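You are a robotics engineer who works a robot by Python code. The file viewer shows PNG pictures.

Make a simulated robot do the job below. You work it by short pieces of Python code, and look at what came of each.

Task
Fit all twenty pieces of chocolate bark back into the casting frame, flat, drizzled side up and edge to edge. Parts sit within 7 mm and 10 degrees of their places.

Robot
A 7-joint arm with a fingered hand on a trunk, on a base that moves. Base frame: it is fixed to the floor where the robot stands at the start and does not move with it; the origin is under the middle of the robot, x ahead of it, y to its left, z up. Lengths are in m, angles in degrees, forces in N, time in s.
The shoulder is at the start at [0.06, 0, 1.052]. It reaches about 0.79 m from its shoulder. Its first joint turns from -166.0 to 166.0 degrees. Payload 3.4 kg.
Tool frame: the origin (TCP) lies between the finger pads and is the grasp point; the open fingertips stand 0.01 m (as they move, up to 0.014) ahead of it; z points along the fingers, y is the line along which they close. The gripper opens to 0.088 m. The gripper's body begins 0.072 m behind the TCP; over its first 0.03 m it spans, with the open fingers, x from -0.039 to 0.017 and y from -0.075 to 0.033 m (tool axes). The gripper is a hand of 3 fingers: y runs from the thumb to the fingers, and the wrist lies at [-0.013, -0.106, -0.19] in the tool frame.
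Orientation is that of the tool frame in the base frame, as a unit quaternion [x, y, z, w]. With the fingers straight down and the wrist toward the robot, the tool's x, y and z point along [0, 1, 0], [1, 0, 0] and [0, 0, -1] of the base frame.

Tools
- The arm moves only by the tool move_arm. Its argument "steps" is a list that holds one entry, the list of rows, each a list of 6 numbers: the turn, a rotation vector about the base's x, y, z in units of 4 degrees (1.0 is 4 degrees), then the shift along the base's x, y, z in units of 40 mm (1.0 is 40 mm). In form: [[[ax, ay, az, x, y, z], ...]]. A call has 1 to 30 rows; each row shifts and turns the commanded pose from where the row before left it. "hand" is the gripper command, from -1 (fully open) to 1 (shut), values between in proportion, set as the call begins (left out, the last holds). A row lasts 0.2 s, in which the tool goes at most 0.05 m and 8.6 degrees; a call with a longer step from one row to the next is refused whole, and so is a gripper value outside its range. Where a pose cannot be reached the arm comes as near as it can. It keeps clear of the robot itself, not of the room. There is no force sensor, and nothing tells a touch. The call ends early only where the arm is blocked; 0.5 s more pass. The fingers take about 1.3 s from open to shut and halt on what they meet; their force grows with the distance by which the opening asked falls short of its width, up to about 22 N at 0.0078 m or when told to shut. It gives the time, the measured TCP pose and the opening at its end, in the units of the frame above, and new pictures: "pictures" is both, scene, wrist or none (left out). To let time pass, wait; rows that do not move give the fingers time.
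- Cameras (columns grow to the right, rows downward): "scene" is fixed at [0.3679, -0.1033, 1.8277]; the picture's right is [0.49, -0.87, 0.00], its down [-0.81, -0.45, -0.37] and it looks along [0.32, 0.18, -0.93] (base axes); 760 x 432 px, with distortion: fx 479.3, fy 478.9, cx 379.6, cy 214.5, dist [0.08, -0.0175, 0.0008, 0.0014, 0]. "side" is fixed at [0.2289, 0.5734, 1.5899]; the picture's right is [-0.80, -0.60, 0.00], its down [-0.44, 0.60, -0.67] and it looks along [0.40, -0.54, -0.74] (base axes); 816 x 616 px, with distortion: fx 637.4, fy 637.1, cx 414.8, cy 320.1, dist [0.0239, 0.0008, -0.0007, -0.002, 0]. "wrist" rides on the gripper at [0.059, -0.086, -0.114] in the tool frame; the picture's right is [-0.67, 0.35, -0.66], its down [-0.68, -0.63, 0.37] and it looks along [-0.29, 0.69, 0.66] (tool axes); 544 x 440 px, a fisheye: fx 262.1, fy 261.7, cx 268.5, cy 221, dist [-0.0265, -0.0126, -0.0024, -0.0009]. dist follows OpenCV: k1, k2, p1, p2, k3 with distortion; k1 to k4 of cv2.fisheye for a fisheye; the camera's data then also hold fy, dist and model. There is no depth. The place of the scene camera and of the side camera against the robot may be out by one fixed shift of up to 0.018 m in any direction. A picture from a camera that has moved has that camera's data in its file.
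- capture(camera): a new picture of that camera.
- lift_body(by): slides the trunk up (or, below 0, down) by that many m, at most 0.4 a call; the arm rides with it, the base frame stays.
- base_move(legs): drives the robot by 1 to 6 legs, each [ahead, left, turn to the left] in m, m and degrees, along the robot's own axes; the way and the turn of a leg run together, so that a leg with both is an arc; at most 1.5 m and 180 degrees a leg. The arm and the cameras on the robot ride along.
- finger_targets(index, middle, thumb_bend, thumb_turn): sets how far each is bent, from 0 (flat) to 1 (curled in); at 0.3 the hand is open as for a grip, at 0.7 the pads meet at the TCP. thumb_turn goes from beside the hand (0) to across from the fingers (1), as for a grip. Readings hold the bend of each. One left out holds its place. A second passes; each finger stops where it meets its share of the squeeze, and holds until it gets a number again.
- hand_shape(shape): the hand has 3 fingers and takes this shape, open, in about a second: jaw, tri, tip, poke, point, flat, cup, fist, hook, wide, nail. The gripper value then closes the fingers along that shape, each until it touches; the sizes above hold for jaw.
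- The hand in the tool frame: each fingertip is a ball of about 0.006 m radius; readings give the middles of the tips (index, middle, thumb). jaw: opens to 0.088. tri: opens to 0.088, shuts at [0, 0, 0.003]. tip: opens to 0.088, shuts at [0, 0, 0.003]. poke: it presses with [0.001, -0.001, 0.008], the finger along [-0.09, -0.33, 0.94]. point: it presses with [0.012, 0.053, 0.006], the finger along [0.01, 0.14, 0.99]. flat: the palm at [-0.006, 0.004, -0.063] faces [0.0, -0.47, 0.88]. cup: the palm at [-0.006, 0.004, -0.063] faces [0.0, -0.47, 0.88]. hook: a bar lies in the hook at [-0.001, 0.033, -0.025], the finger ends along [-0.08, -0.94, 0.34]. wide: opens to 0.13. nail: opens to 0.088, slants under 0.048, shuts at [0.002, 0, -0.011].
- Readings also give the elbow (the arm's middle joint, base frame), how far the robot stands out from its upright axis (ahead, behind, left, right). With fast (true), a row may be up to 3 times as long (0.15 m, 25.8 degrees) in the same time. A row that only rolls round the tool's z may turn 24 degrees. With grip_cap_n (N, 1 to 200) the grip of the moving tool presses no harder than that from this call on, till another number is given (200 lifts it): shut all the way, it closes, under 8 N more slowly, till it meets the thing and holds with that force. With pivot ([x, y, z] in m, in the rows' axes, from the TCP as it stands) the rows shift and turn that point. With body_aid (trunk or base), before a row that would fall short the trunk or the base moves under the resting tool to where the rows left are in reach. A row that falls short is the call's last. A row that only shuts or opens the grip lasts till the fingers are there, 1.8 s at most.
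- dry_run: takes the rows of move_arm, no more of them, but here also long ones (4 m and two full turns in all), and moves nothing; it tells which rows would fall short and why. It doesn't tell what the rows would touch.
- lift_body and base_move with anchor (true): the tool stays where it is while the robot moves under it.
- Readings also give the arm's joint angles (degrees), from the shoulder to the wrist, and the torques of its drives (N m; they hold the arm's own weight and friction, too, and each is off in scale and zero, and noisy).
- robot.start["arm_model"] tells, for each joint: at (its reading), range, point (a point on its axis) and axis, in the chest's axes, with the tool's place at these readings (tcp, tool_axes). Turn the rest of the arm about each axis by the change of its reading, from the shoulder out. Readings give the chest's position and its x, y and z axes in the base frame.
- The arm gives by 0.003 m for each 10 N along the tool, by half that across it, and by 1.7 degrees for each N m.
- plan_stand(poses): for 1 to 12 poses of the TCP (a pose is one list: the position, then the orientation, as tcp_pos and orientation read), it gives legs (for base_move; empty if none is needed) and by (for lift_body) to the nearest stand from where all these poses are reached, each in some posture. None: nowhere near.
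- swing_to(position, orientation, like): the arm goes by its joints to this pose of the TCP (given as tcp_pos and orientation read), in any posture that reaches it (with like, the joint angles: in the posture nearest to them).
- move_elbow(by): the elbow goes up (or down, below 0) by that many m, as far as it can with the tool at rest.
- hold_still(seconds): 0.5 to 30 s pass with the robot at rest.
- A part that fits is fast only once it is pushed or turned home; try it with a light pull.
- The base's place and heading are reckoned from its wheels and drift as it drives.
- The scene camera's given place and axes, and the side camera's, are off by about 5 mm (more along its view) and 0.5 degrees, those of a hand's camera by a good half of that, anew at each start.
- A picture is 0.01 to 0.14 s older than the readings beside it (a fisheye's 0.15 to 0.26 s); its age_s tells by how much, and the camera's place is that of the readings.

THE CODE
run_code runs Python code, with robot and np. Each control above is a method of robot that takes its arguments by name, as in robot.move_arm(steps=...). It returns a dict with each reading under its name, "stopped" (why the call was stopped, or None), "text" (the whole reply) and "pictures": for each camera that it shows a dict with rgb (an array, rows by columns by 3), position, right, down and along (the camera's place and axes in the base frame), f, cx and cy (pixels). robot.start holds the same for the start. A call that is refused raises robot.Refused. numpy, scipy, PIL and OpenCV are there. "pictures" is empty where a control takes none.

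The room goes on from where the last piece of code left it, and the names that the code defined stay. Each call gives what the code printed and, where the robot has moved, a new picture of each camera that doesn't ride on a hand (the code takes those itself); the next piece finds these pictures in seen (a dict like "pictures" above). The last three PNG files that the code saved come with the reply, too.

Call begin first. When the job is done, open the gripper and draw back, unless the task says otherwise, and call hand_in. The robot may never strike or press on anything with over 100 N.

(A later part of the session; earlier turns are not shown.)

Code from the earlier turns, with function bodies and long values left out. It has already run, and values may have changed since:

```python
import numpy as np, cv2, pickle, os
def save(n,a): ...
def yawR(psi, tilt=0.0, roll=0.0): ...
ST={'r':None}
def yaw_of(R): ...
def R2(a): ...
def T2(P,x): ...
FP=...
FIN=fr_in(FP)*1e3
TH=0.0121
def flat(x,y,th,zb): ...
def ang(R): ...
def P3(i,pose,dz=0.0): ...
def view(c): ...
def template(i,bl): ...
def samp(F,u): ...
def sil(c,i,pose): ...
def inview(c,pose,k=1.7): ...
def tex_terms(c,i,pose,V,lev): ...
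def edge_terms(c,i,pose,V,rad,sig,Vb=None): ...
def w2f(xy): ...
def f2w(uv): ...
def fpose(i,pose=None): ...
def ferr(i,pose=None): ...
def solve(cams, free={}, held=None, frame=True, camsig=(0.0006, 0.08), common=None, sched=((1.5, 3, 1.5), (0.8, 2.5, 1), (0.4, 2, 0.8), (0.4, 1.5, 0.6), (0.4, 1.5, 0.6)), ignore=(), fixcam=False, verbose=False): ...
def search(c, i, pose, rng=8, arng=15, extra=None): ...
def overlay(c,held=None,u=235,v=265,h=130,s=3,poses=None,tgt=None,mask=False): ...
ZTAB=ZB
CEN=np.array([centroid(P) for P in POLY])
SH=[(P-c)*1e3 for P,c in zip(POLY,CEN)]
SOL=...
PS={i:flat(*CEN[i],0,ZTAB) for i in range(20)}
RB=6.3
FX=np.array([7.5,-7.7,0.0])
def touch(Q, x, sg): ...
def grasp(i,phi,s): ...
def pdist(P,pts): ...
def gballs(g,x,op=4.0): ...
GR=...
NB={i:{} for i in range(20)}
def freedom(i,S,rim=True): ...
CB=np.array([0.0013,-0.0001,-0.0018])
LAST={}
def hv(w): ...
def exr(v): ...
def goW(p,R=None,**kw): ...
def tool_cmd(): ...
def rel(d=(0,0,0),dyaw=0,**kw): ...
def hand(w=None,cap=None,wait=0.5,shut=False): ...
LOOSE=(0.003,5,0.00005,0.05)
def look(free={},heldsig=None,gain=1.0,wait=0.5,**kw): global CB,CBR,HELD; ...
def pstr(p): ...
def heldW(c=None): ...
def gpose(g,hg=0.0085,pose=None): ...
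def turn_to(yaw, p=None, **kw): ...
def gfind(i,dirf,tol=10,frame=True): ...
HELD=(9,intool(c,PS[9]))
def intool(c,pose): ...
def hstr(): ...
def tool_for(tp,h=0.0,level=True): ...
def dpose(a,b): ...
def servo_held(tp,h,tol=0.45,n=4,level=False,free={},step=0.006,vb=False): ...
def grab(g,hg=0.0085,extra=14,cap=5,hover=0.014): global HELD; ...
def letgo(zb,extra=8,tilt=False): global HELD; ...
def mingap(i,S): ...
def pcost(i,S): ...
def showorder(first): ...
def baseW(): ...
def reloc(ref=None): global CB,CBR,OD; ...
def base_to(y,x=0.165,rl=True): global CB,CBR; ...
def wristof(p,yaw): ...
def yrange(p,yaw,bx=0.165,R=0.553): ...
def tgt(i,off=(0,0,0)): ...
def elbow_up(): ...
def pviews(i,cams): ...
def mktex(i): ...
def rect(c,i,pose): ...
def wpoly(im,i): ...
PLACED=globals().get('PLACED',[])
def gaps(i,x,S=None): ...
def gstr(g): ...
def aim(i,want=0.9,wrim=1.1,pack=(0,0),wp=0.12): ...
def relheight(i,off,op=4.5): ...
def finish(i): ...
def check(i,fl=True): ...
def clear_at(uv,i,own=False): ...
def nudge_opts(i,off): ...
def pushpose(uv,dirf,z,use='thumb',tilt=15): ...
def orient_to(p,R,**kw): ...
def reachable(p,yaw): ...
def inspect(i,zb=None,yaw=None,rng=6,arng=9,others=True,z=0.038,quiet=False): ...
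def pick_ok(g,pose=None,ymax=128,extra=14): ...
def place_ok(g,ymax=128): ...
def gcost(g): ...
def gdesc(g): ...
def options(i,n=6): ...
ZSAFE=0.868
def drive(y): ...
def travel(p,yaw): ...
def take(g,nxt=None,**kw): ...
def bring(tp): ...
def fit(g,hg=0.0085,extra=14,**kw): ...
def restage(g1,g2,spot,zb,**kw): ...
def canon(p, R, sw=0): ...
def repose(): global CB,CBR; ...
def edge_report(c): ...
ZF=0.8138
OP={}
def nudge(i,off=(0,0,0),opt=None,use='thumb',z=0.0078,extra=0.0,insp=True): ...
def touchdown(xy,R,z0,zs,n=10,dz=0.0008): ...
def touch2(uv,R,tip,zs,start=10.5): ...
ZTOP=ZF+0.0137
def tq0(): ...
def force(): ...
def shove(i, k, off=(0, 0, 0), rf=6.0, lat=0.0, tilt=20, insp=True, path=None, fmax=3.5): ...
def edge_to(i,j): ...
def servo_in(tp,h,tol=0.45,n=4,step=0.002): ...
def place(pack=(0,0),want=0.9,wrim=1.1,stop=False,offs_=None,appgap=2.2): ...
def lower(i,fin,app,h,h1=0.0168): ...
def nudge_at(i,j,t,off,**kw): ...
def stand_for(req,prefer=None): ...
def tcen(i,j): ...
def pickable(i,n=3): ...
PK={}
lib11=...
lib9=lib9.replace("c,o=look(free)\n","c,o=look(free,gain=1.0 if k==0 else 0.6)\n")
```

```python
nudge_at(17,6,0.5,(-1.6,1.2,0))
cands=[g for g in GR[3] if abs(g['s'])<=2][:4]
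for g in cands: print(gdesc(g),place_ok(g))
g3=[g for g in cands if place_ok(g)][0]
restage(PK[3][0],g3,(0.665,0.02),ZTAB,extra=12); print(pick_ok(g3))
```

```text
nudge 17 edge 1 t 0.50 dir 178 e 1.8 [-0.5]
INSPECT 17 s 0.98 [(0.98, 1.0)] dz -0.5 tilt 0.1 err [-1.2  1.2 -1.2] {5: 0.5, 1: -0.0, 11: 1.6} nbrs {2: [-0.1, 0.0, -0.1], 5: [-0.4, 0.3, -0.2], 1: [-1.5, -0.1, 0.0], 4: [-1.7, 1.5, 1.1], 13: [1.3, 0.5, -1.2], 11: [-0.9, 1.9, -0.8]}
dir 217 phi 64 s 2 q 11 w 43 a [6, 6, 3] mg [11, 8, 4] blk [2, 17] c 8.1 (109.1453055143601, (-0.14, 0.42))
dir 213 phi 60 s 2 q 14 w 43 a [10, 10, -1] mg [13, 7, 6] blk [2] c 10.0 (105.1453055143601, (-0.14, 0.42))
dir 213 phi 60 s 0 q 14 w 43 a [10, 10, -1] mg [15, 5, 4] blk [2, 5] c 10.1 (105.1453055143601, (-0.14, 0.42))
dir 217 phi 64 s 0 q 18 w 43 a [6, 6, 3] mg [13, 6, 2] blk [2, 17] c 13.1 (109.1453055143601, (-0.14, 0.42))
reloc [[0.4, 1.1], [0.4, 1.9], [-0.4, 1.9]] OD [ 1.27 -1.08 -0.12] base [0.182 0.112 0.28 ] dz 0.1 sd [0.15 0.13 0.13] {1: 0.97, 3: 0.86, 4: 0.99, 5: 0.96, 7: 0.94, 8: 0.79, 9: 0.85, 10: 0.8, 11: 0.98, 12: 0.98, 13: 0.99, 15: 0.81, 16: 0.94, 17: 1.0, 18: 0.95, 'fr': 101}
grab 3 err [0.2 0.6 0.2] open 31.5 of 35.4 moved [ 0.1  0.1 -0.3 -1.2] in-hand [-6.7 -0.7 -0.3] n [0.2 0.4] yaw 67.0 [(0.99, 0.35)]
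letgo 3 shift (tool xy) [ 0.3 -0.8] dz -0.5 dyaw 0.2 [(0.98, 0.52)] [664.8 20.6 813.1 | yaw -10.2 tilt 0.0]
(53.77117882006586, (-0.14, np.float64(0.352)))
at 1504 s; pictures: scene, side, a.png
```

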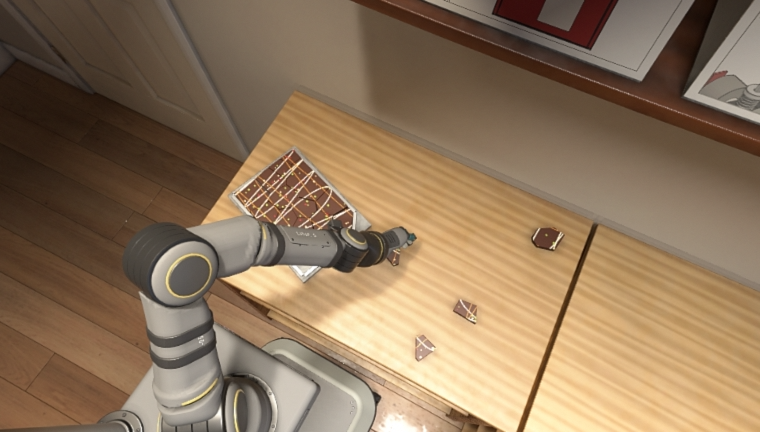

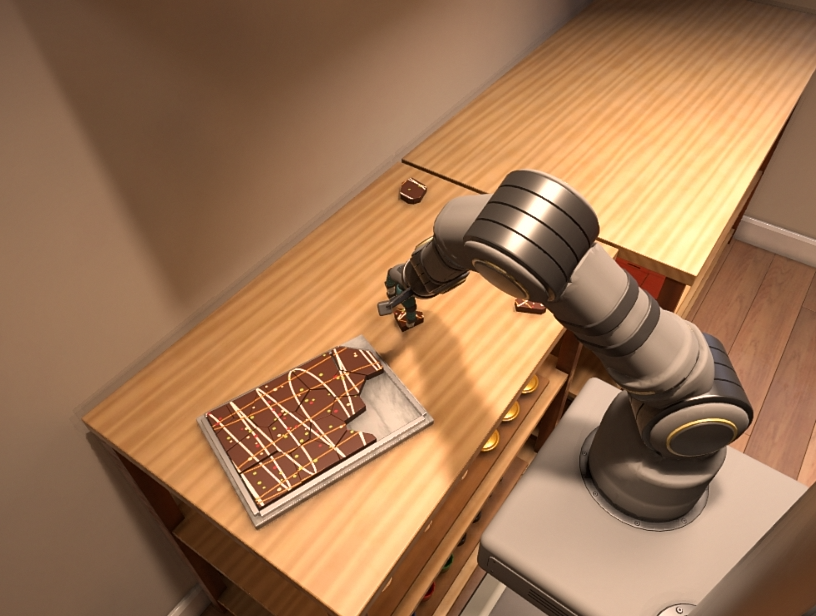

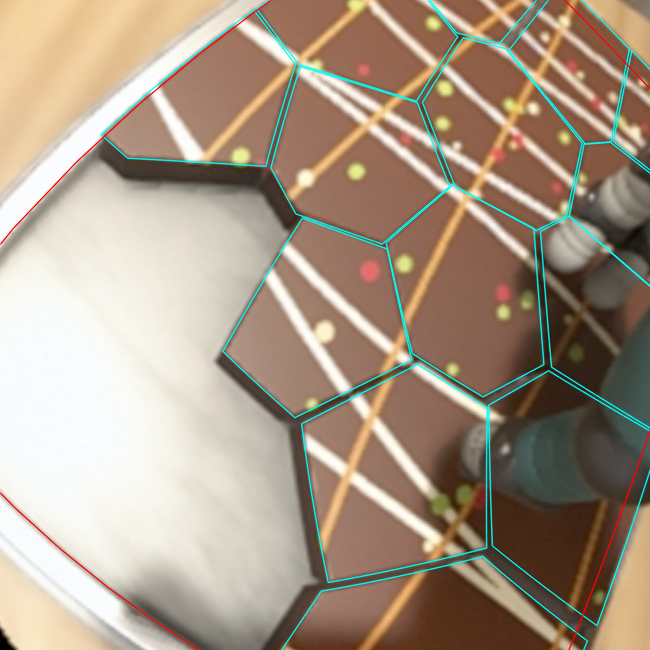

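```python
fit(g3,hg=0.0105,pack=(-0.8,0.5),want=0.8); print(ST['r']['joint angles'])
for i in (19,14,6): print('piece',i); OP[i]=options(i,5); PK[i]=pickable(i,2)
```

```text
grab 3 err [-0.1 -0.4  0.6] open 38.8 of 42.6 moved [-0.6 -0.9 -0.6 -0.6] in-hand [-1.2  3.6  2.2] n [-0.8 -0.4] yaw 154.6 [(0.95, 0.57)]
aim [-0.5  0.4 -0. ] {2: 0.9, 5: 0.8, 17: 1.5} approach [ 1.2  0.1 -0.1] min gap 2.0 release 9.4 (2)
  touch F [-0.6 -0.9  1.9] e [-0.7  0.1 -0.   0.2]
  touch F [-0.5 -0.9  1.7] e [-0.5 -0.1  0.8  0.2]
down [-0.5 -0.1  0.8  0.2] F [-0.5 -0.9  1.7] slip [ 0. -0. -0.] 0.0
  touch F [-0.3 -0.8  1.6] e [ 0.3 -0.5  1.4  0.1]
  touch F [-0.5 -1.   1.9] e [ 0.3 -0.1  1.9 -0.4]
final [ 0.3 -0.1  1.9 -0.4] [-0.5 -1.   1.9] {2: 1.0, 5: 0.6, 17: 1.3}
letgo 3 shift (tool xy) [0. 0.] dz -11.2 dyaw 0.0 [(0.18, 0.87)] [589.7 226.2 825.9 | yaw 44.7 tilt 0.0]
INSPECT 3 s 0.96 [(0.97, 1.0)] dz -0.2 tilt 0.2 err [ 2.1 -1.7  2.4] {2: 0.8, 5: 4.0, 17: 3.2} nbrs {2: [-0.2, -0.0, -0.1], 5: [-0.5, 0.3, -0.1], 1: [-1.8, -0.1, -0.6], 11: [-1.1, 1.9, -0.7], 17: [-1.4, 1.2, -1.2]}
[55.5, 60.0, 71.6, 114.4, -41.5, 30.0, -40.5]
piece 19
0 dir 10 phi 344 s -6 q 13 w 44 a [-1, -1, 5] mg [16, 7, 4] blk [2, 3] c 8.4 | pick (-16, -0.14, 0.42) place (-98, -0.14, 0.42)
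1 dir 258 phi 232 s 2 q 18 w 41 a [11, 11, 8] mg [16, 13, 6] blk [] c 10.0 | pick (-128, -0.14, 0.416) place None
2 dir 142 phi 116 s 0 q 24 w 42 a [0, 0, -5] mg [14, 13, 0] blk [3] c 18.6 | pick (116, -0.14, 0.226) place (34, -0.14, 0.42)
3 dir 82 phi 56 s -4 q 24 w 40 a [8, -12, -7] mg [0, 1, 20] blk [3] c 20.1 | pick (56, -0.14, 0.289) place (-26, -0.14, 0.42)
4 dir 106 phi 80 s -8 q 29 w 40 a [36, -36, 17] mg [5, 5, 6] blk [3, 17] c 24.9 | pick (80, -0.14, 0.252) place (-2, -0.14, 0.42)
  P0 dir 10 phi 344 s -6 q 13 w 44 a [-1, -1, 5] mg [16, 7, 4] blk [2, 3] c 8.4 -16 [-0.14, 0.42] place -98
  P1 dir 258 phi 232 s 2 q 18 w 41 a [11, 11, 8] mg [16, 13, 6] blk [] c 10.0 -128 [-0.14, 0.416] place None
piece 14
0 dir 186 phi 4 s 0 q 9 w 31 a [4, 4, 6] mg [15, 8, 26] blk [] c 3.1 | pick (4, -0.14, 0.291) place (78, -0.14, 0.42)
1 dir 6 phi 184 s 0 q 9 w 31 a [-6, -6, -4] mg [18, 18, 16] blk [] c 3.4 | pick None place (-102, -0.14, 0.42)
2 dir 102 phi 280 s 0 q 18 w 45 a [10, 10, 12] mg [10, 12, 8] blk [] c 9.9 | pick (-80, -0.14, 0.364) place (-6, -0.14, 0.42)
3 dir 278 phi 96 s 0 q 20 w 45 a [-8, -8, -14] mg [3, 9, 17] blk [] c 12.2 | pick (96, -0.14, 0.105) place None
4 dir 346 phi 164 s 0 q 33 w 34 a [14, 14, -24] mg [26, 10, 7] blk [] c 30.1 | pick None place (-122, -0.14, 0.42)
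  P0 dir 186 phi 4 s 0 q 9 w 31 a [4, 4, 6] mg [15, 8, 26] blk [] c 3.1 4 [-0.14, 0.291] place 78
  P1 dir 102 phi 280 s 0 q 18 w 45 a [10, 10, 12] mg [10, 12, 8] blk [] c 9.9 -80 [-0.14, 0.364] place -6
piece 6
0 dir 1 phi 264 s 0 q 5 w 54 a [-2, -2, 4] mg [19, 9, 7] blk [17] c 5.1 | pick None place (-107, -0.137, 0.42)
1 dir 177 phi 80 s 6 q 7 w 55 a [0, 0, -2] mg [3, 3, 9] blk [3, 11, 17] c 5.3 | pick None place (69, -0.14, 0.42)
2 dir 121 phi 24 s 0 q 14 w 49 a [9, 9, 9] mg [14, 6, 13] blk [11, 13] c 10.1 | pick None place (13, -0.14, 0.42)
3 dir 301 phi 204 s 0 q 14 w 49 a [-9, -9, -9] mg [5, 17, 14] blk [11] c 10.1 | pick None place None
4 dir 101 phi 4 s -2 q 22 w 51 a [29, -16, -11] mg [8, 3, 15] blk [11, 13] c 17.4 | pick (4, -0.14, -0.068) place (-7, -0.14, 0.42)
  P0 dir 69 phi 332 s 2 q 21 w 62 a [16, 16, -1] mg [4, 8, 5] blk [11, 13] c 17.6 -28 [-0.14, -0.018] place -39
  P1 dir 101 phi 4 s -2 q 22 w 51 a [29, -16, -11] mg [8, 3, 15] blk [11, 13] c 17.4 4 [-0.14, -0.068] place -7
at 1550 s; pictures: scene, side, a.png
```

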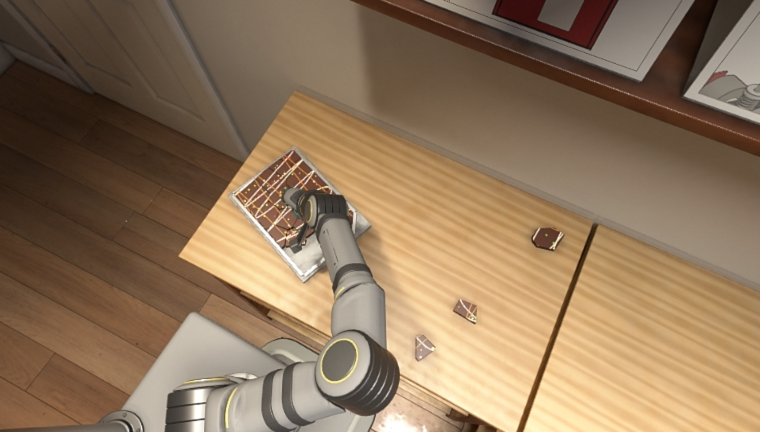

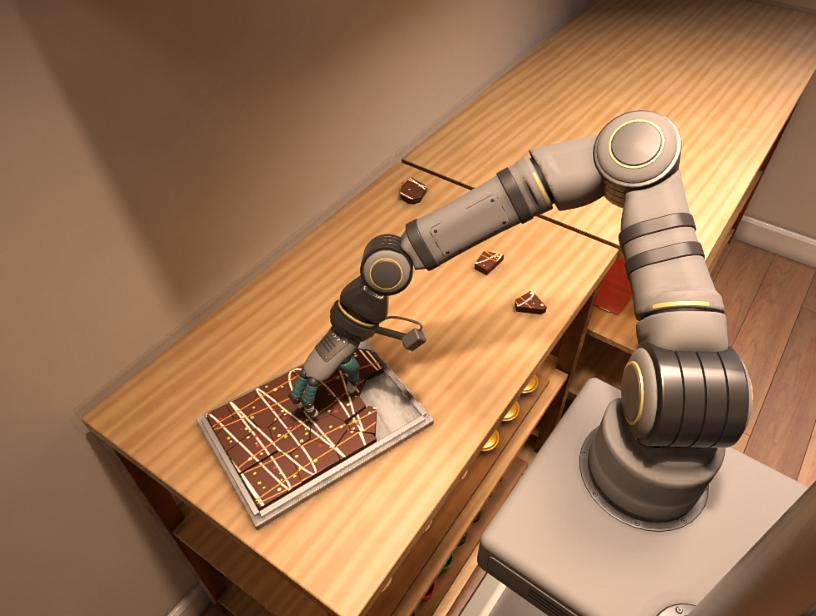

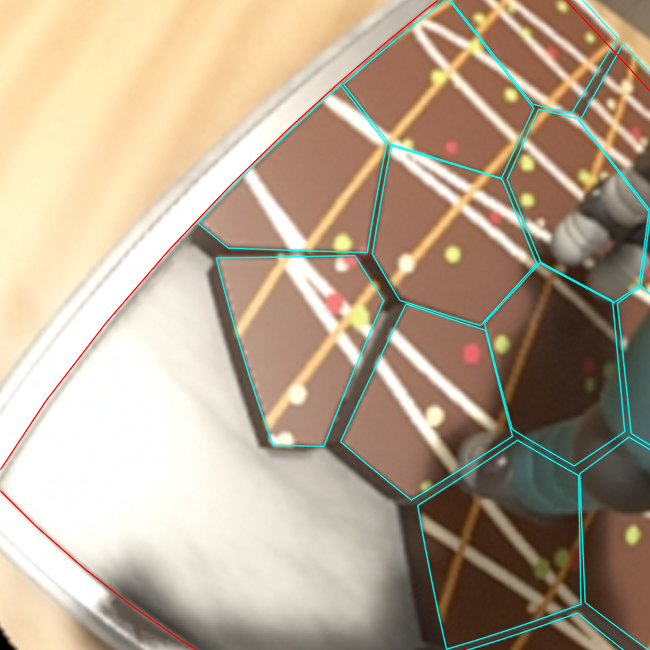

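```python
lib11=lib11.replace("F[2]>1.5","F[2]>2.6"); exec(lib11); open('lib11.py','w').write(lib11)
nudge_at(3,19,tcen(3,19),(-1.0,0.6,0))
fit(OP[19][1],hg=0.0105,pack=(-0.8,-0.5),want=0.7,wrim=1.1); print(ST['r']['joint angles'])
```

```text
reloc [[0.4, 1.1], [1.9, 1.9], [0.4, 1.1]] OD [ 1.93 -0.21 -0.11] base [ 0.181 -0.081 -0.011] dz 0.4 sd [0.27 0.4  0.14] {4: 0.78, 6: 0.93, 11: 0.82, 13: 0.95, 'fr': 43}
nudge 3 edge 0 t 0.50 dir 142 e 3.8 [1.1, -0.3]
swing [ -79.6   45.4  -57.8   83.9 -124.5  -37.9  153.9] -> [-45.  32.  -6.  84.  -3.  28.  10.] [0.665 0.287 0.96 ] [0.746 0.341 1.005]
None [-43.2, 31.8, -2.9, 84.1, -5.9, 27.5, 11.7]
INSPECT 3 s 0.97 [(0.98, 1.0)] dz -0.2 tilt 0.2 err [-0.4  0.1  2.6] {2: -0.0, 5: 0.9, 17: 0.8} nbrs {2: [0.0, 0.1, -0.1], 5: [-0.3, 0.4, -0.0], 1: [-1.5, -0.1, -0.2], 11: [-1.1, 1.9, -0.7], 17: [-1.2, 1.2, -1.3]}
Traceback (most recent call last):
  File "code84", line 4, in <module>
    fit(OP[19][1],hg=0.0105,pack=(-0.8,-0.5),want=0.7,wrim=1.1); print(ST['r']['joint angles'])
    ~~~^^^^^^^^^^^^^^^^^^^^^^^^^^^^^^^^^^^^^^^^^^^^^^^^^^^^^^^^
RuntimeError: piece not seen well [(0.37, 0.89)]
at 1603 s; pictures: scene, side, a.png
```

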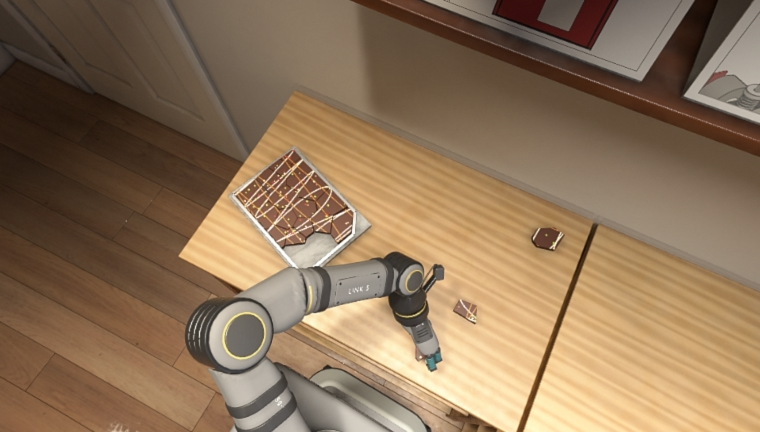

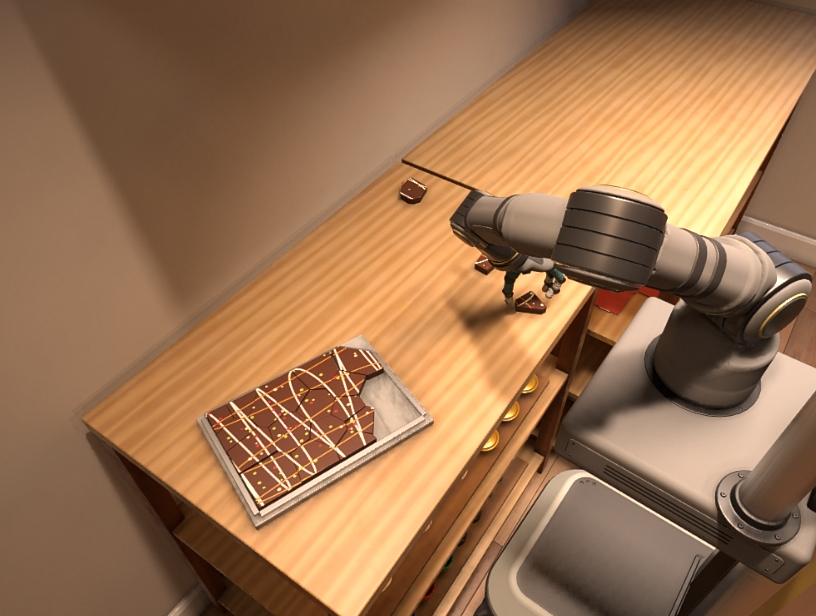

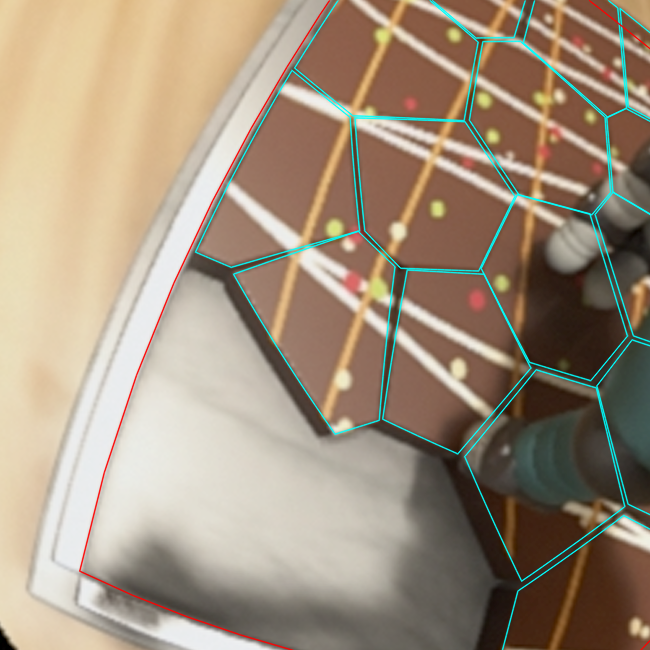

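```python
c=LAST['c']; print(LAST['o']['info'],pstr(PS[19]),CEN[19],((c['p']-c['p0'])*1e3).round(1),(CB*1e3).round(1),ST['r']['joint angles'])
i1=overlay(c,None,u=220,v=270,h=110,s=3)
p_,s_=search(c,19,PS[19],8,9); print(s_,dpose(p_,PS[19]))
PS[19]=p_; o=solve([c],free={19:LOOSE}); PS[19]=o['pos'][19]; print(o['info'],pstr(PS[19]))
save('a.png',np.hstack([i1,overlay(c,None,u=220,v=270,h=110,s=3)]))
```

```text
{14: [(0.23, 1.0)], 19: [(0.37, 0.89)]} [520.1 -127.6 813.1 | yaw 0.0 tilt 0.0] [ 0.52010231 -0.12764126] [0. 0. 0.] [3.5 2.2 0.2] [-64.5, 54.2, -64.8, 120.4, 22.3, 61.2, 112.7]
0.9003723859786987 [3.75 0.   0.   0.  ]
{14: [(0.2, 1.0)], 19: [(0.92, 0.95)]} [523.3 -128.0 813.1 | yaw 0.8 tilt 0.0]
at 1603 s; pictures: a.png
```

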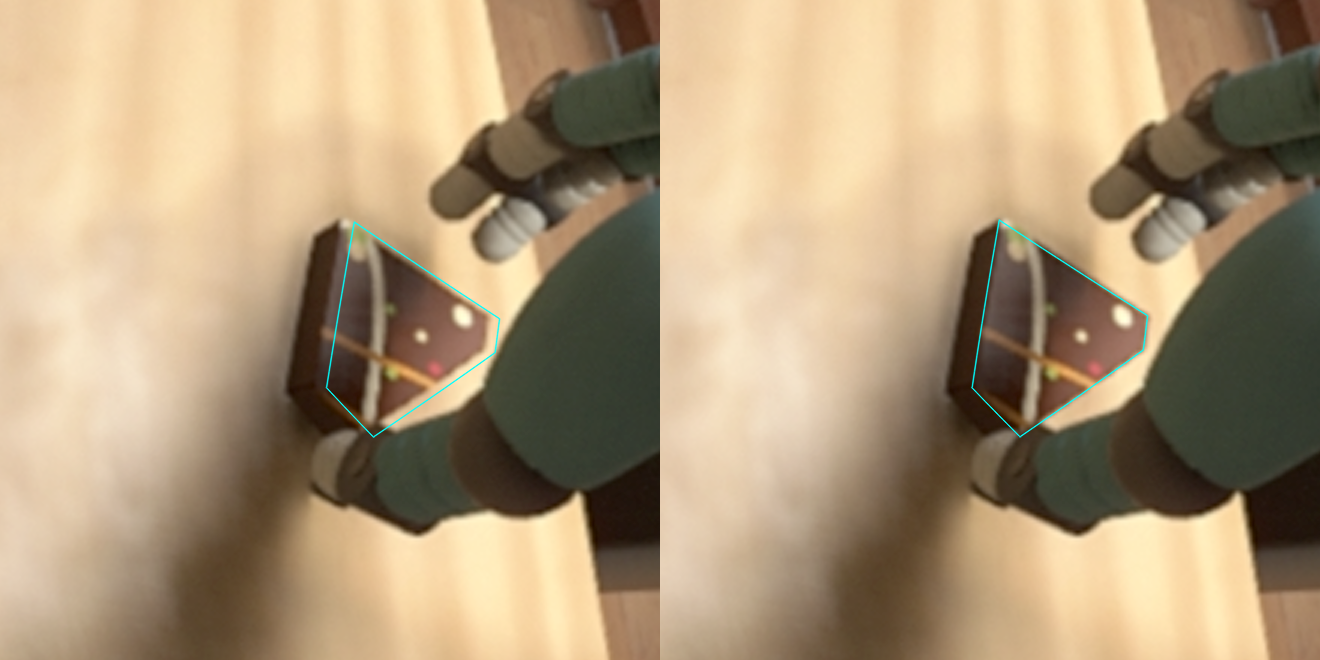

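```python
lib9=lib9.replace("p,R=gpose(g,hg); goW(p+[0,0,hover],R); c,o=look({i:LOOSE})","p,R=gpose(g,hg); goW(p+[0,0,hover+0.004],R); c=view(snap()); p_,s_=search(c,i,PS[i],8,6)\n    if s_>0.7: PS[i]=p_\n    c,o=look({i:LOOSE},wait=0); p,R=gpose(g,hg); goW(p+[0,0,hover],R); c,o=look({i:LOOSE})")
exec(lib9); open('lib9.py','w').write(lib9)
for j in (14,):
    p_,s_=search(c,j,PS[j],8,6); print(j,s_,dpose(p_,PS[j])); PS[j]=p_; PS[j]=solve([c],free={j:LOOSE})['pos'][j]
g=OP[19][1]; grab(g,hg=0.0105,cap=4); rel([0,0,0.012],step=0.005); goW(np.r_[tool_cmd()[0][:2],ZSAFE],step=0.015); look(heldsig=(0.001,2,0.0005,2)); print(hstr())
p,R=tool_for(tgt(19),0,False); print(yaw_of(R),stand_for([(p,yaw_of(R))]))
drive(0.2); travel(p,yaw_of(R)); print(ST['r']['joint angles'],ST['r']['elbow']); reloc()
```

```text
14 0.9700393080711365 [3. 0. 0. 0.]
grab 19 err [-0.6 -0.3 -0.6] open 37.5 of 41.2 moved [-0.5 -0.1 -0.1 -0.8] in-hand [-1.9  3.4  0.9] n [ 0.3 -0.5] yaw -36.7 [(0.93, 0.56)]
in-hand [-2.2  3.6  1. ] n [ 0.2 -0. ] yaw -37.5
150.395307434216 -0.07991684826167082
reloc [[-1.1, -0.4], [-1.1, -1.1], [-1.1, -1.1]] OD [ 1.37  0.75 -0.22] base [ 0.176  0.203 -0.023] dz -0.1 sd [0.12 0.12 0.15] {1: 0.9, 4: 0.95, 7: 0.95, 8: 0.96, 9: 0.99, 11: 0.97, 12: 0.88, 13: 0.97, 15: 0.99, 16: 0.87, 18: 0.94, 19: 0.98, 'fr': 63}
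[53.8, 62.7, 69.0, 97.5, -31.2, 87.6, -123.7] [0.4046, 0.027, 1.1605]
reloc [[-1.1, -0.4], [-1.1, -1.1], [-0.4, -1.1]] OD [ 0.29  0.54 -0.3 ] base [ 0.175  0.2   -0.098] dz -0.1 sd [0.12 0.16 0.19] {0: 0.86, 1: 0.96, 5: 0.92, 7: 0.9, 8: 0.72, 10: 0.77, 11: 0.93, 13: 0.97, 15: 0.74, 16: 0.89, 17: 0.96, 19: 0.95, 'fr': 116}
at 1632 s; pictures: scene, side
```

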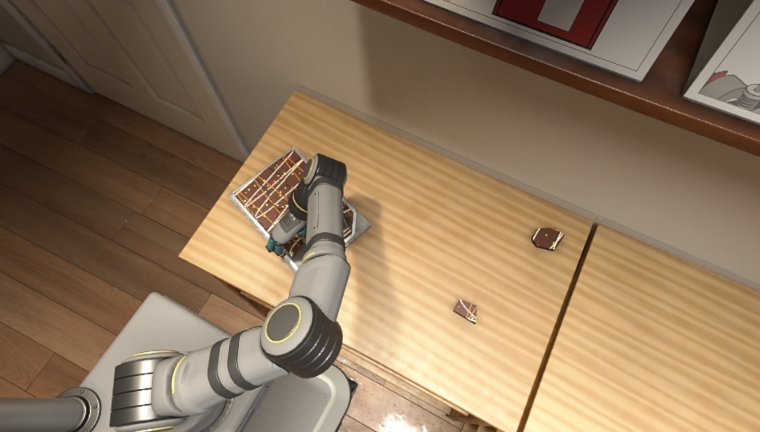

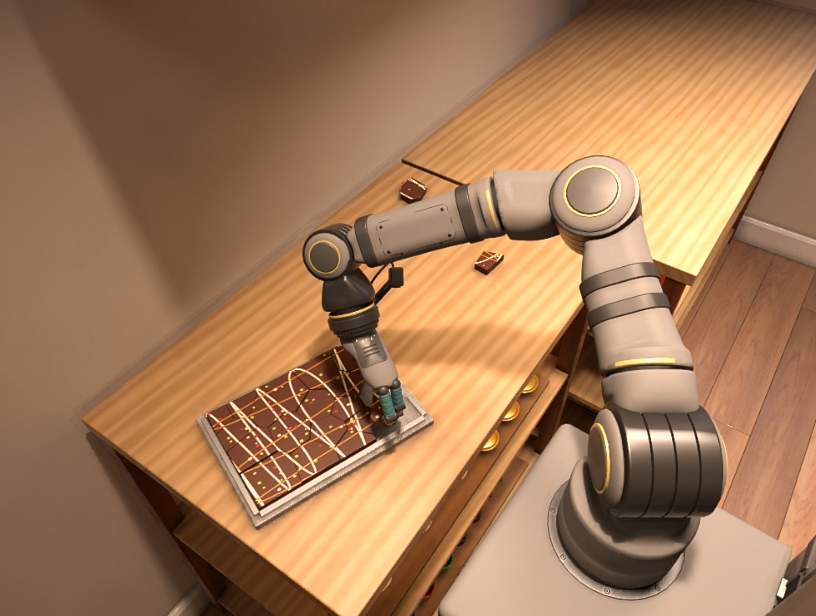

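```python
place(pack=(-0.8,-0.5),want=0.7,wrim=1.1); print(ST['r']['joint angles'])
```

```text
aim [-0.2 -0.6  0.1] {2: 0.7, 3: 0.7, 'r0': 1.3} approach [1.9 0.1 0. ] min gap 2.0 release 2.5 (rim)
down [0.2 0.1 0.2 0.4] F [ 0.6 -0.   2.3] slip [-0.3 -0.6  0.3] 0.5
final [ 0.4 -0.2 -0.  -0. ] [0.6 0.2 1.4] {2: 0.8, 3: 0.5, 'r0': 1.7}
letgo 19 shift (tool xy) [-0.7  0.4] dz -2.8 dyaw 0.6 [(0.96, 0.71)] [563.0 209.0 825.6 | yaw -81.4 tilt 0.5]
INSPECT 19 s 0.96 [(0.99, 1.0)] dz -0.4 tilt 0.4 err [-0.9  0.   0.3] {2: 0.3, 3: 0.1, 'r0': 1.9} nbrs {2: [-0.2, 0.0, -0.1], 5: [-0.4, 0.3, -0.3], 17: [-1.5, 1.0, -1.1], 3: [-0.6, 0.1, 2.5]}
[70.3, 49.8, 65.3, 117.6, -12.4, 34.2, -77.0]
at 1654 s; pictures: scene, side, a.png
```

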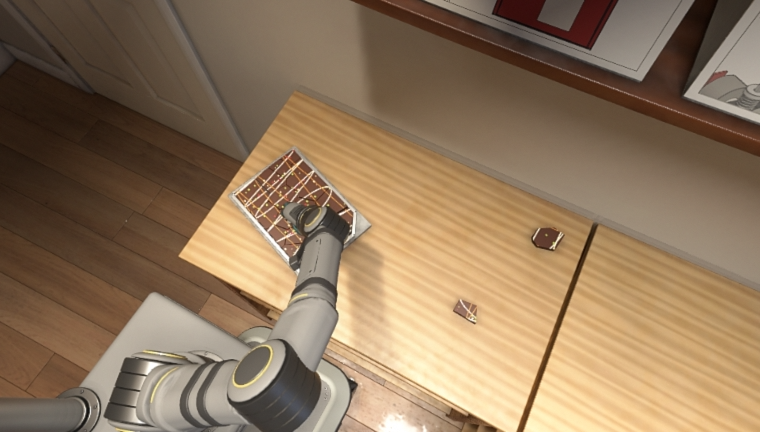

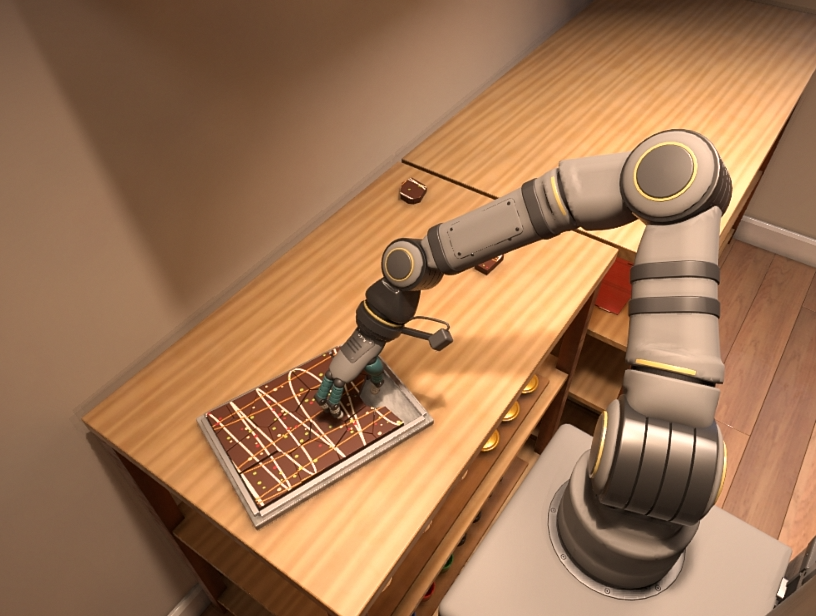

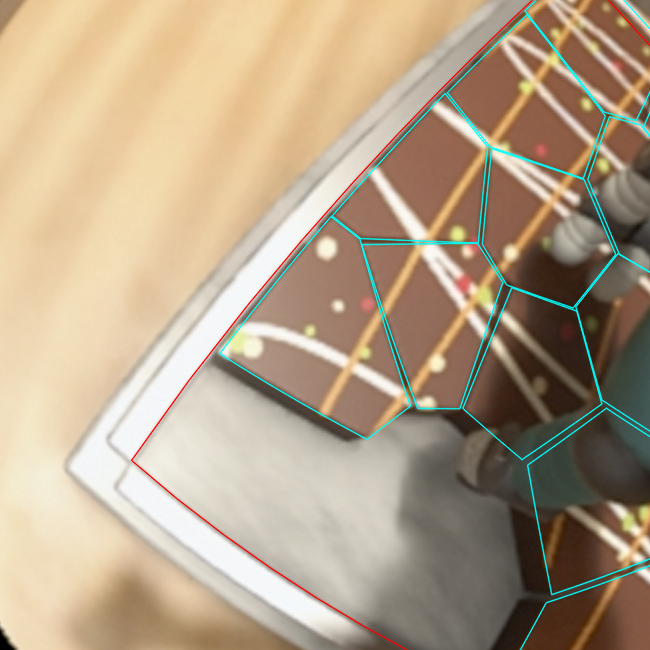

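```python
from scipy.optimize import minimize
def bestgap(i,S=None):
    f=lambda d:-min(gaps(i,SOL[i]+d,S).values()); o=min((minimize(f,np.array(s,float),method='Nelder-Mead',options=dict(initial_simplex=np.array(s)+np.vstack([np.zeros(3),np.eye(3)*0.7]))) for s in ((0,0,0),(0.5,0.5,0),(0,0.5,1))),key=lambda o:o.fun); return o.x,gstr(gaps(i,SOL[i]+o.x,S))
keep=dict(PS)
print('14 now',bestgap(14)); print('6 now',bestgap(6))
PS[14]=tgt(14,(0,-1,0)); print('6 last',bestgap(6,PLACED+[14]))
PS[6]=tgt(6,(-0.8,1.2,0)); print(gstr(gaps(6,fpose(6))),'14 last',bestgap(14,PLACED+[6]))
PS=keep
for i in (14,6): print('piece',i); OP[i]=options(i,5)
```

```text
14 now (array([-3.52961881e+00,  4.03855308e+01, -2.82776442e-03]), {13: 5.5, 19: 5.5, 'r1': 5.5})
6 now (array([ 0.35601689, -0.07814724, -0.6187504 ]), {13: 1.3, 11: 3.4, 17: 2.8, 3: 1.3, 19: 1.3, 'r1': 1.3})
6 last (array([ 0.35601689, -0.07814724, -0.6187504 ]), {13: 1.3, 11: 3.4, 17: 2.8, 3: 1.3, 19: 1.3, 14: 1.5, 'r1': 1.3})
{13: -0.1, 11: 1.5, 17: 1.5, 3: 1.1, 19: 2.1, 'r1': 2.8} 14 last (array([3.38867925e-02, 5.51291194e-01, 4.54669134e-05]), {19: 1.9, 6: 1.9, 'r0': 2.5, 'r1': 1.9})
piece 14
0 dir 186 phi 4 s 0 q 9 w 31 a [4, 4, 6] mg [15, 8, 26] blk [19] c 6.4 | pick (4, -0.14, 0.289) place (78, -0.14, 0.42)
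1 dir 6 phi 184 s 0 q 9 w 31 a [-6, -6, -4] mg [18, 18, 16] blk [19] c 6.7 | pick None place (-102, -0.14, 0.42)
2 dir 102 phi 280 s 0 q 18 w 45 a [10, 10, 12] mg [10, 12, 8] blk [] c 9.9 | pick (-80, -0.14, 0.361) place (-6, -0.14, 0.42)
3 dir 278 phi 96 s 0 q 20 w 45 a [-8, -8, -14] mg [3, 9, 17] blk [] c 12.2 | pick (96, -0.14, 0.101) place None
4 dir 298 phi 116 s -4 q 33 w 45 a [15, -28, 6] mg [0, 12, 6] blk [] c 31.1 | pick (116, -0.14, 0.072) place None
piece 6
0 dir 1 phi 264 s 0 q 5 w 54 a [-2, -2, 4] mg [19, 9, 7] blk [17] c 5.1 | pick None place (-107, -0.137, 0.42)
1 dir 177 phi 80 s 6 q 7 w 55 a [0, 0, -2] mg [3, 3, 9] blk [3, 11, 17] c 5.3 | pick None place (69, -0.14, 0.42)
2 dir 121 phi 24 s 0 q 14 w 49 a [9, 9, 9] mg [14, 6, 13] blk [11, 13] c 10.1 | pick None place (13, -0.14, 0.42)
3 dir 301 phi 204 s 0 q 14 w 49 a [-9, -9, -9] mg [5, 17, 14] blk [11] c 10.1 | pick None place None
4 dir 101 phi 4 s -2 q 22 w 51 a [29, -16, -11] mg [8, 3, 15] blk [11, 13] c 17.4 | pick (4, -0.14, -0.068) place (-7, -0.14, 0.42)
at 1654 s; pictures: none, as the robot has not moved
```

```python
nudge_at(19,6,0.4,(-1.2,-1.2,0),insp=False); nudge_at(3,6,0.5,(-1.3,-0.3,0),insp=False); inspect(19); inspect(3); print(bestgap(6))
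fit(OP[14][2],hg=0.0105,pack=(0.0,-0.9),want=1.0,wrim=1.0); print(ST['r']['joint angles'],bestgap(6))
```

```text
nudge 19 edge 4 t 0.41 dir -110 e 1.2 [1.3, -0.2]
nudge 3 edge 1 t 0.50 dir -146 e 0.9 [1.9, -0.1]
INSPECT 19 s 0.97 [(0.99, 1.0)] dz -0.3 tilt 0.1 err [-1.1 -0.5  0.3] {2: 0.4, 3: 0.9, 'r0': 1.3} nbrs {2: [-0.5, -0.2, 0.1], 5: [-0.5, 0.3, -0.2], 17: [-1.5, 1.3, -1.2], 3: [-1.3, -0.3, 1.3]}
INSPECT 3 s 0.97 [(0.98, 1.0)] dz 0.5 tilt 0.7 err [-1.3 -0.3  1.3] {2: -0.0, 5: 0.5, 17: 1.8, 19: 0.9} nbrs {0: [-0.1, 0.6, -0.5], 2: [-0.5, -0.2, 0.0], 5: [-0.6, 0.3, -0.1], 1: [-1.5, 0.0, -0.5], 11: [-1.2, 1.9, -0.7], 17: [-1.5, 1.3, -0.9], 19: [-1.1, -0.4, 0.3]}
(array([-0.18841419, -0.09290657, -1.15979859]), {13: 1.6, 11: 3.0, 17: 2.2, 3: 1.7, 19: 1.6, 'r1': 1.6})
reloc [[-1.9, 1.1], [-1.1, 1.1], [1.1, 1.9]] OD [ 0.32 -1.38 -0.03] base [ 0.18  -0.085  0.07 ] dz 0.3 sd [0.27 0.39 0.15] {4: 0.78, 6: 0.92, 11: 0.82, 13: 0.95, 'fr': 40}
grab 14 err [-0.7  0.   0.4] open 39.9 of 44.9 moved [-1.   1.  -0.4  0.4] in-hand [-0.8 -0.2  2.1] n [-0.2  0.4] yaw 9.5 [(0.97, 0.57)]
aim [ 0.  -0.9  0. ] {19: 1.7, 'r0': 1.1, 'r1': 1.9} approach [0.  0.2 0. ] min gap 1.9 release 1.5 (rim)
down [-0.4 -0.1 -0.1 -0. ] F [ 1.6  0.7 -1.9] slip [-0.1  0.1  0.1] 0.3
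final [ 0.4 -0.2 -0.   0.7] [ 2.8  0.3 -1.4] {19: 1.9, 'r0': 1.3, 'r1': 1.6}
letgo 14 shift (tool xy) [-1.1  1.1] dz -3.3 dyaw 0.1 [(0.96, 0.76)] [558.9 172.1 824.0 | yaw 74.3 tilt 1.5]
INSPECT 14 s 0.96 [(0.99, 1.0)] dz -1.7 tilt 1.1 err [ 0.5 -0.7  0.5] {19: 2.1, 'r0': 1.1, 'r1': 1.2} nbrs {17: [-1.4, 1.2, -1.1], 3: [-1.0, -0.2, 1.4], 19: [-0.7, -0.4, 0.4]}
[-92.2, 30.7, -55.1, 129.5, -18.1, 5.1, 64.9] (array([-0.29492625,  0.05890141, -1.15960569]), {13: 1.4, 11: 2.8, 17: 2.0, 3: 1.4, 19: 1.5, 14: 1.4, 'r1': 1.7})
at 1737 s; pictures: scene, side, a.png
```

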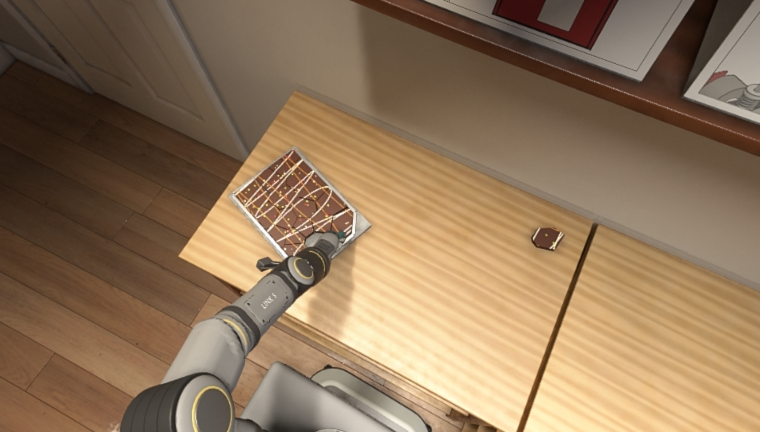

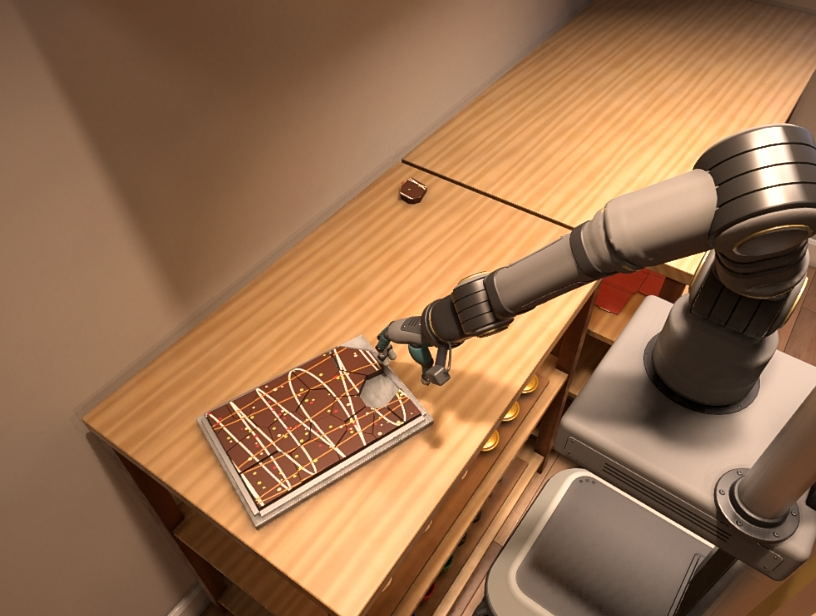

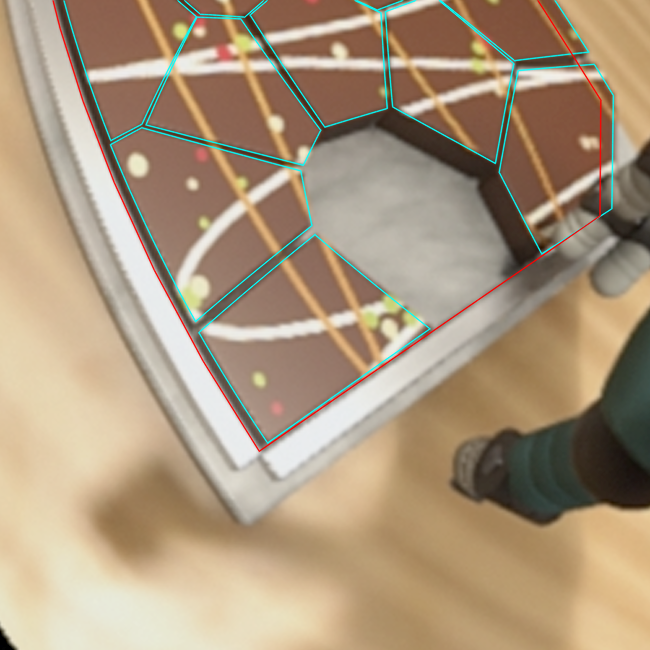

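```python
g6=OP[6][0]; restage(PK[6][0],g6,(0.665,-0.02),ZTAB,extra=12); print(pick_ok(g6),ST['r']['joint angles'],baseW())
```

```text
grab 6 err [ 0.   0.5 -0.6] open 57.6 of 61.5 moved [-0.4 -0.4 -0.8 -1.3] in-hand [-2.4  0.7 -1.2] n [-0.4  0.5] yaw 63.5 [(0.97, 0.52)]
letgo 6 shift (tool xy) [-0.4  0.1] dz -1.7 dyaw -0.5 [(0.98, 0.6)] [664.8 -20.5 813.1 | yaw 69.7 tilt 0.0]
(-26.29647169359325, (-0.14, 0.42)) [47.2, 41.7, 49.1, 118.0, 1.4, 9.3, -57.9] [ 0.18060737 -0.08373952  0.06992226]
at 1773 s; pictures: scene, side
```

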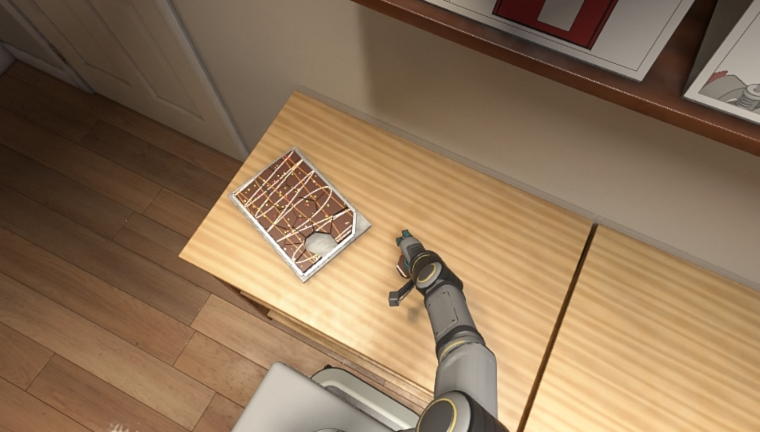

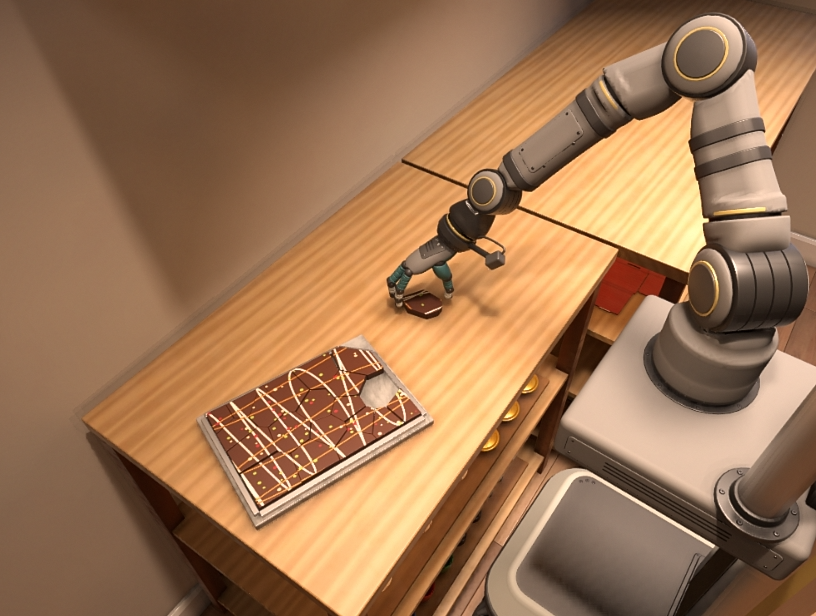

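```python
p,R=gpose(g6,pose=tgt(6)); rel([0,0,0.03]); drive(0.14); take(g6,(p,yaw_of(R)),hg=0.0105); print(hstr(),baseW().round(3))
VV=[]; hc_=tgt(6)[0][:2]
for y,o_ in [(30,[0.05,-0.01]),(-40,[0.05,-0.02]),(-107,[0.05,-0.01])]:
    pp=hc_-(yawR(y)@np.r_[o_,0])[:2]; travel(pp,y); c,o=look(); VV.append(c)
nb6=list(NB[6]); o=solve(VV,free={j:(0.001,2,0.00005,0.05) for j in nb6},held=(6,HELD[1],(0.0005,1,0.0003,1)))
for j in nb6: print(j,ferr(j).round(1),end=' -> '); PS[j]=flat(*o['pos'][j][0][:2],ang(o['pos'][j][1]),ZF); print(ferr(j).round(1),o['info'][j])
fin6,gp=bestgap(6); print(fin6.round(2),gp)
```

```text
reloc [[1.1, -3.4], [0.4, -3.4], [0.4, -2.6]] OD [ 0.26 -0.02 -0.3 ] base [ 0.182  0.137 -0.103] dz -1.1 sd [0.14 0.14 0.17] {1: 0.99, 4: 0.99, 5: 0.98, 7: 0.97, 8: 0.84, 9: 0.89, 10: 0.9, 11: 0.99, 12: 0.98, 13: 0.99, 15: 0.86, 16: 0.96, 17: 0.99, 18: 0.96, 'fr': 106}
grab 6 err [ 0.3  1.  -0.7] open 51.4 of 54.5 moved [ 0.6 -0.5 -0.2 -0.1] in-hand [-1.3  2.5  0.7] n [ 0.  -0.2] yaw -5.9 [(0.96, 0.51)]
in-hand [-1.2  2.5  0.8] n [ 0.6 -0.2] yaw -6.1 [ 0.182  0.138 -0.103]
17 [-1.4  1.2 -1.1] -> [-1.4  1.2 -1.1] [(1.0, 1.0), (0.98, 1.0), (0.96, 1.0)]
3 [-1.  -0.2  1.4] -> [-1.1 -0.2  1.4] [(0.98, 1.0), (0.93, 1.0), (0.97, 1.0)]
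19 [-0.7 -0.4  0.4] -> [-0.8 -0.5  0.3] [(0.99, 1.0), (0.85, 1.0), (0.9, 0.89)]
14 [ 0.5 -0.7  0.5] -> [ 0.5 -0.8  0.4] [(0.98, 1.0), (0.69, 1.0), (0.85, 0.35)]
13 [ 1.3  0.5 -1.2] -> [ 0.9  0.7 -1. ] [(0.99, 1.0), (0.99, 1.0)]
11 [-1.2  1.9 -0.7] -> [-1.2  2.1 -0.6] [(0.97, 1.0), (0.99, 1.0), (0.98, 1.0)]
[-0.25  0.11 -1.03] {13: 1.6, 11: 2.9, 17: 2.1, 3: 1.6, 19: 1.7, 14: 1.6, 'r1': 1.7}
at 1815 s; pictures: scene, side
```

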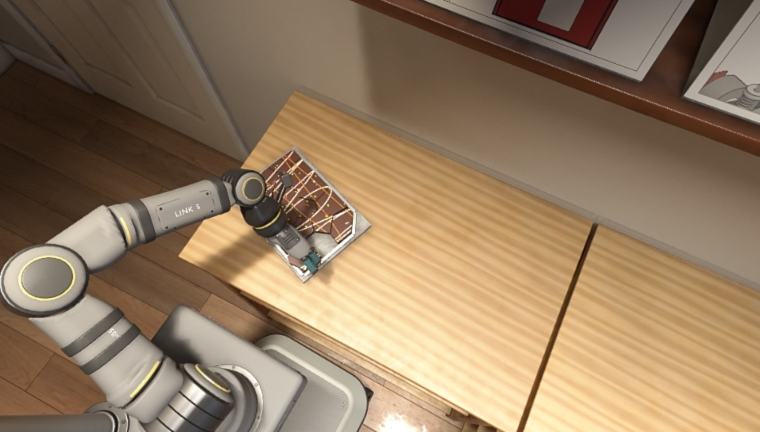

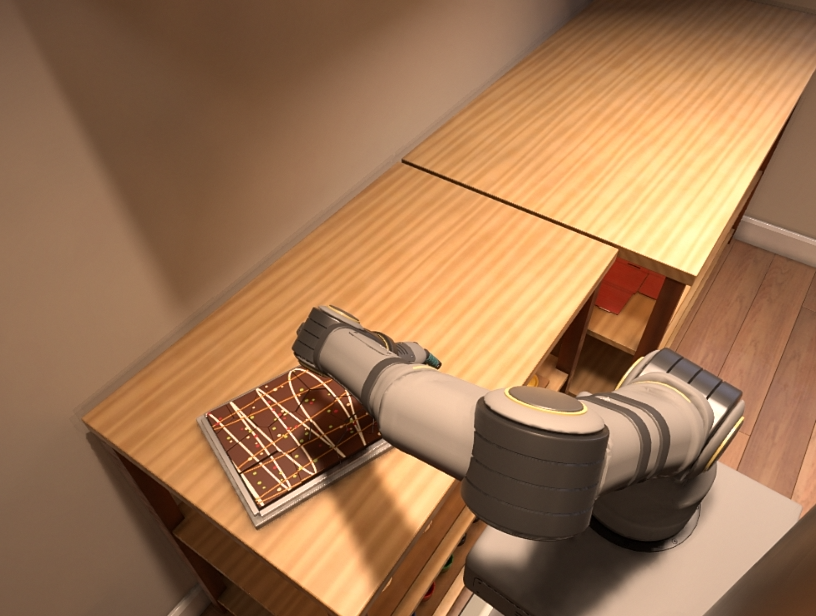

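```python
vdir=np.r_[R2(FP[2])@[0,1.0],0]
def tilted(h,al,off=None):
    t=tgt(6,fin6 if off is None else off); Q=exr(np.radians(al)*vdir); R=Q@t[1]
    return (t[0]-[0,0,TH]+[0,0,h]+R@[0,0,TH],R)
def toolp(tp): hp,hR=HELD[1]; R=tp[1]@hR.T; return tp[0]-R@hp,R
def ballclear(tp):
    p,R=toolp(tp); hp,hR=HELD[1]; B=np.c_[g6['balls']/1e3,np.zeros(3)]@hR.T+hp; B[:,0]=FX/1e3; B[:,2]=[0.003,0.003,0.0033]; out=[]
    for k in range(3):
        m=99
        for s in (0,2,4.5):
            b=p+R@(B[k]+np.array([0,s/1e3*(1,1,-1)[k],0])); uv=w2f(b[:2]); d=-pdist(FIN,uv)[0]
            for dd,top in [(pdist(T2(SH[j],fpose(j)),uv)[0],ZTOP) for j in PLACED]+[(max(d,-d-7,0),ZF+0.0058)]:
                m=min(m,np.hypot(max(dd,0),max(0,(b[2]-top)*1e3))-RB)
        out.append(round(float(m),1))
    return out
AL=5
for h in (0.007,0.008,0.009,0.01): z=(P3(6,tilted(h,AL),-TH)[:,2]-ZF)*1e3; print(h,ballclear(tilted(h,AL)),z.min().round(1),z.max().round(1))
def servo_t(tp,tol=0.4,n=8,step=0.003,guard=True,check=False):
    for k in range(n):
        goW(*toolp(tp),step=step,check=check and k==0); cb=CB.copy(); c,o=look(gain=0.9 if k==0 else 0.55); e=dpose(heldW(),tp); F=force() if guard else np.zeros(3)
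        if F[2]>2.8 or np.linalg.norm(F[:2])>4: print('touch',F.round(1),e.round(1)); CB[:]=cb; return e,F,False
        if np.linalg.norm(e[:2])<tol and abs(e[3])<0.6 and abs(e[2])<0.8: break
    return e,F,True
goW(*toolp(tilted(0.035,AL))); look(); servo_t(tilted(0.024,AL),tol=1,n=2,step=0.006,guard=False,check=True)
print(servo_t(tilted(0.019,AL),guard=False),hstr(),LAST['o']['info'][6]); tq0(); h0=HELD[1]
save('a.png',overlay(LAST['c'],HELD,u=235,v=265,h=85,s=4,tgt=(6,tgt(6,fin6))))
```

```text
0.007 [2.5, 2.6, -0.6] 4.7 9.6
0.008 [3.5, 3.6, 0.4] 5.7 10.6
0.009 [4.5, 4.6, 1.4] 6.7 11.6
0.01 [5.5, 5.6, 2.4] 7.7 12.6
(array([-0.16885401,  0.14118012, -0.34651396,  0.3068418 ]), array([0., 0., 0.]), True) in-hand [-1.2  2.4  0.7] n [1.  0.3] yaw -5.4 [(0.95, 0.51)]
at 1821 s; pictures: scene, side, a.png
```

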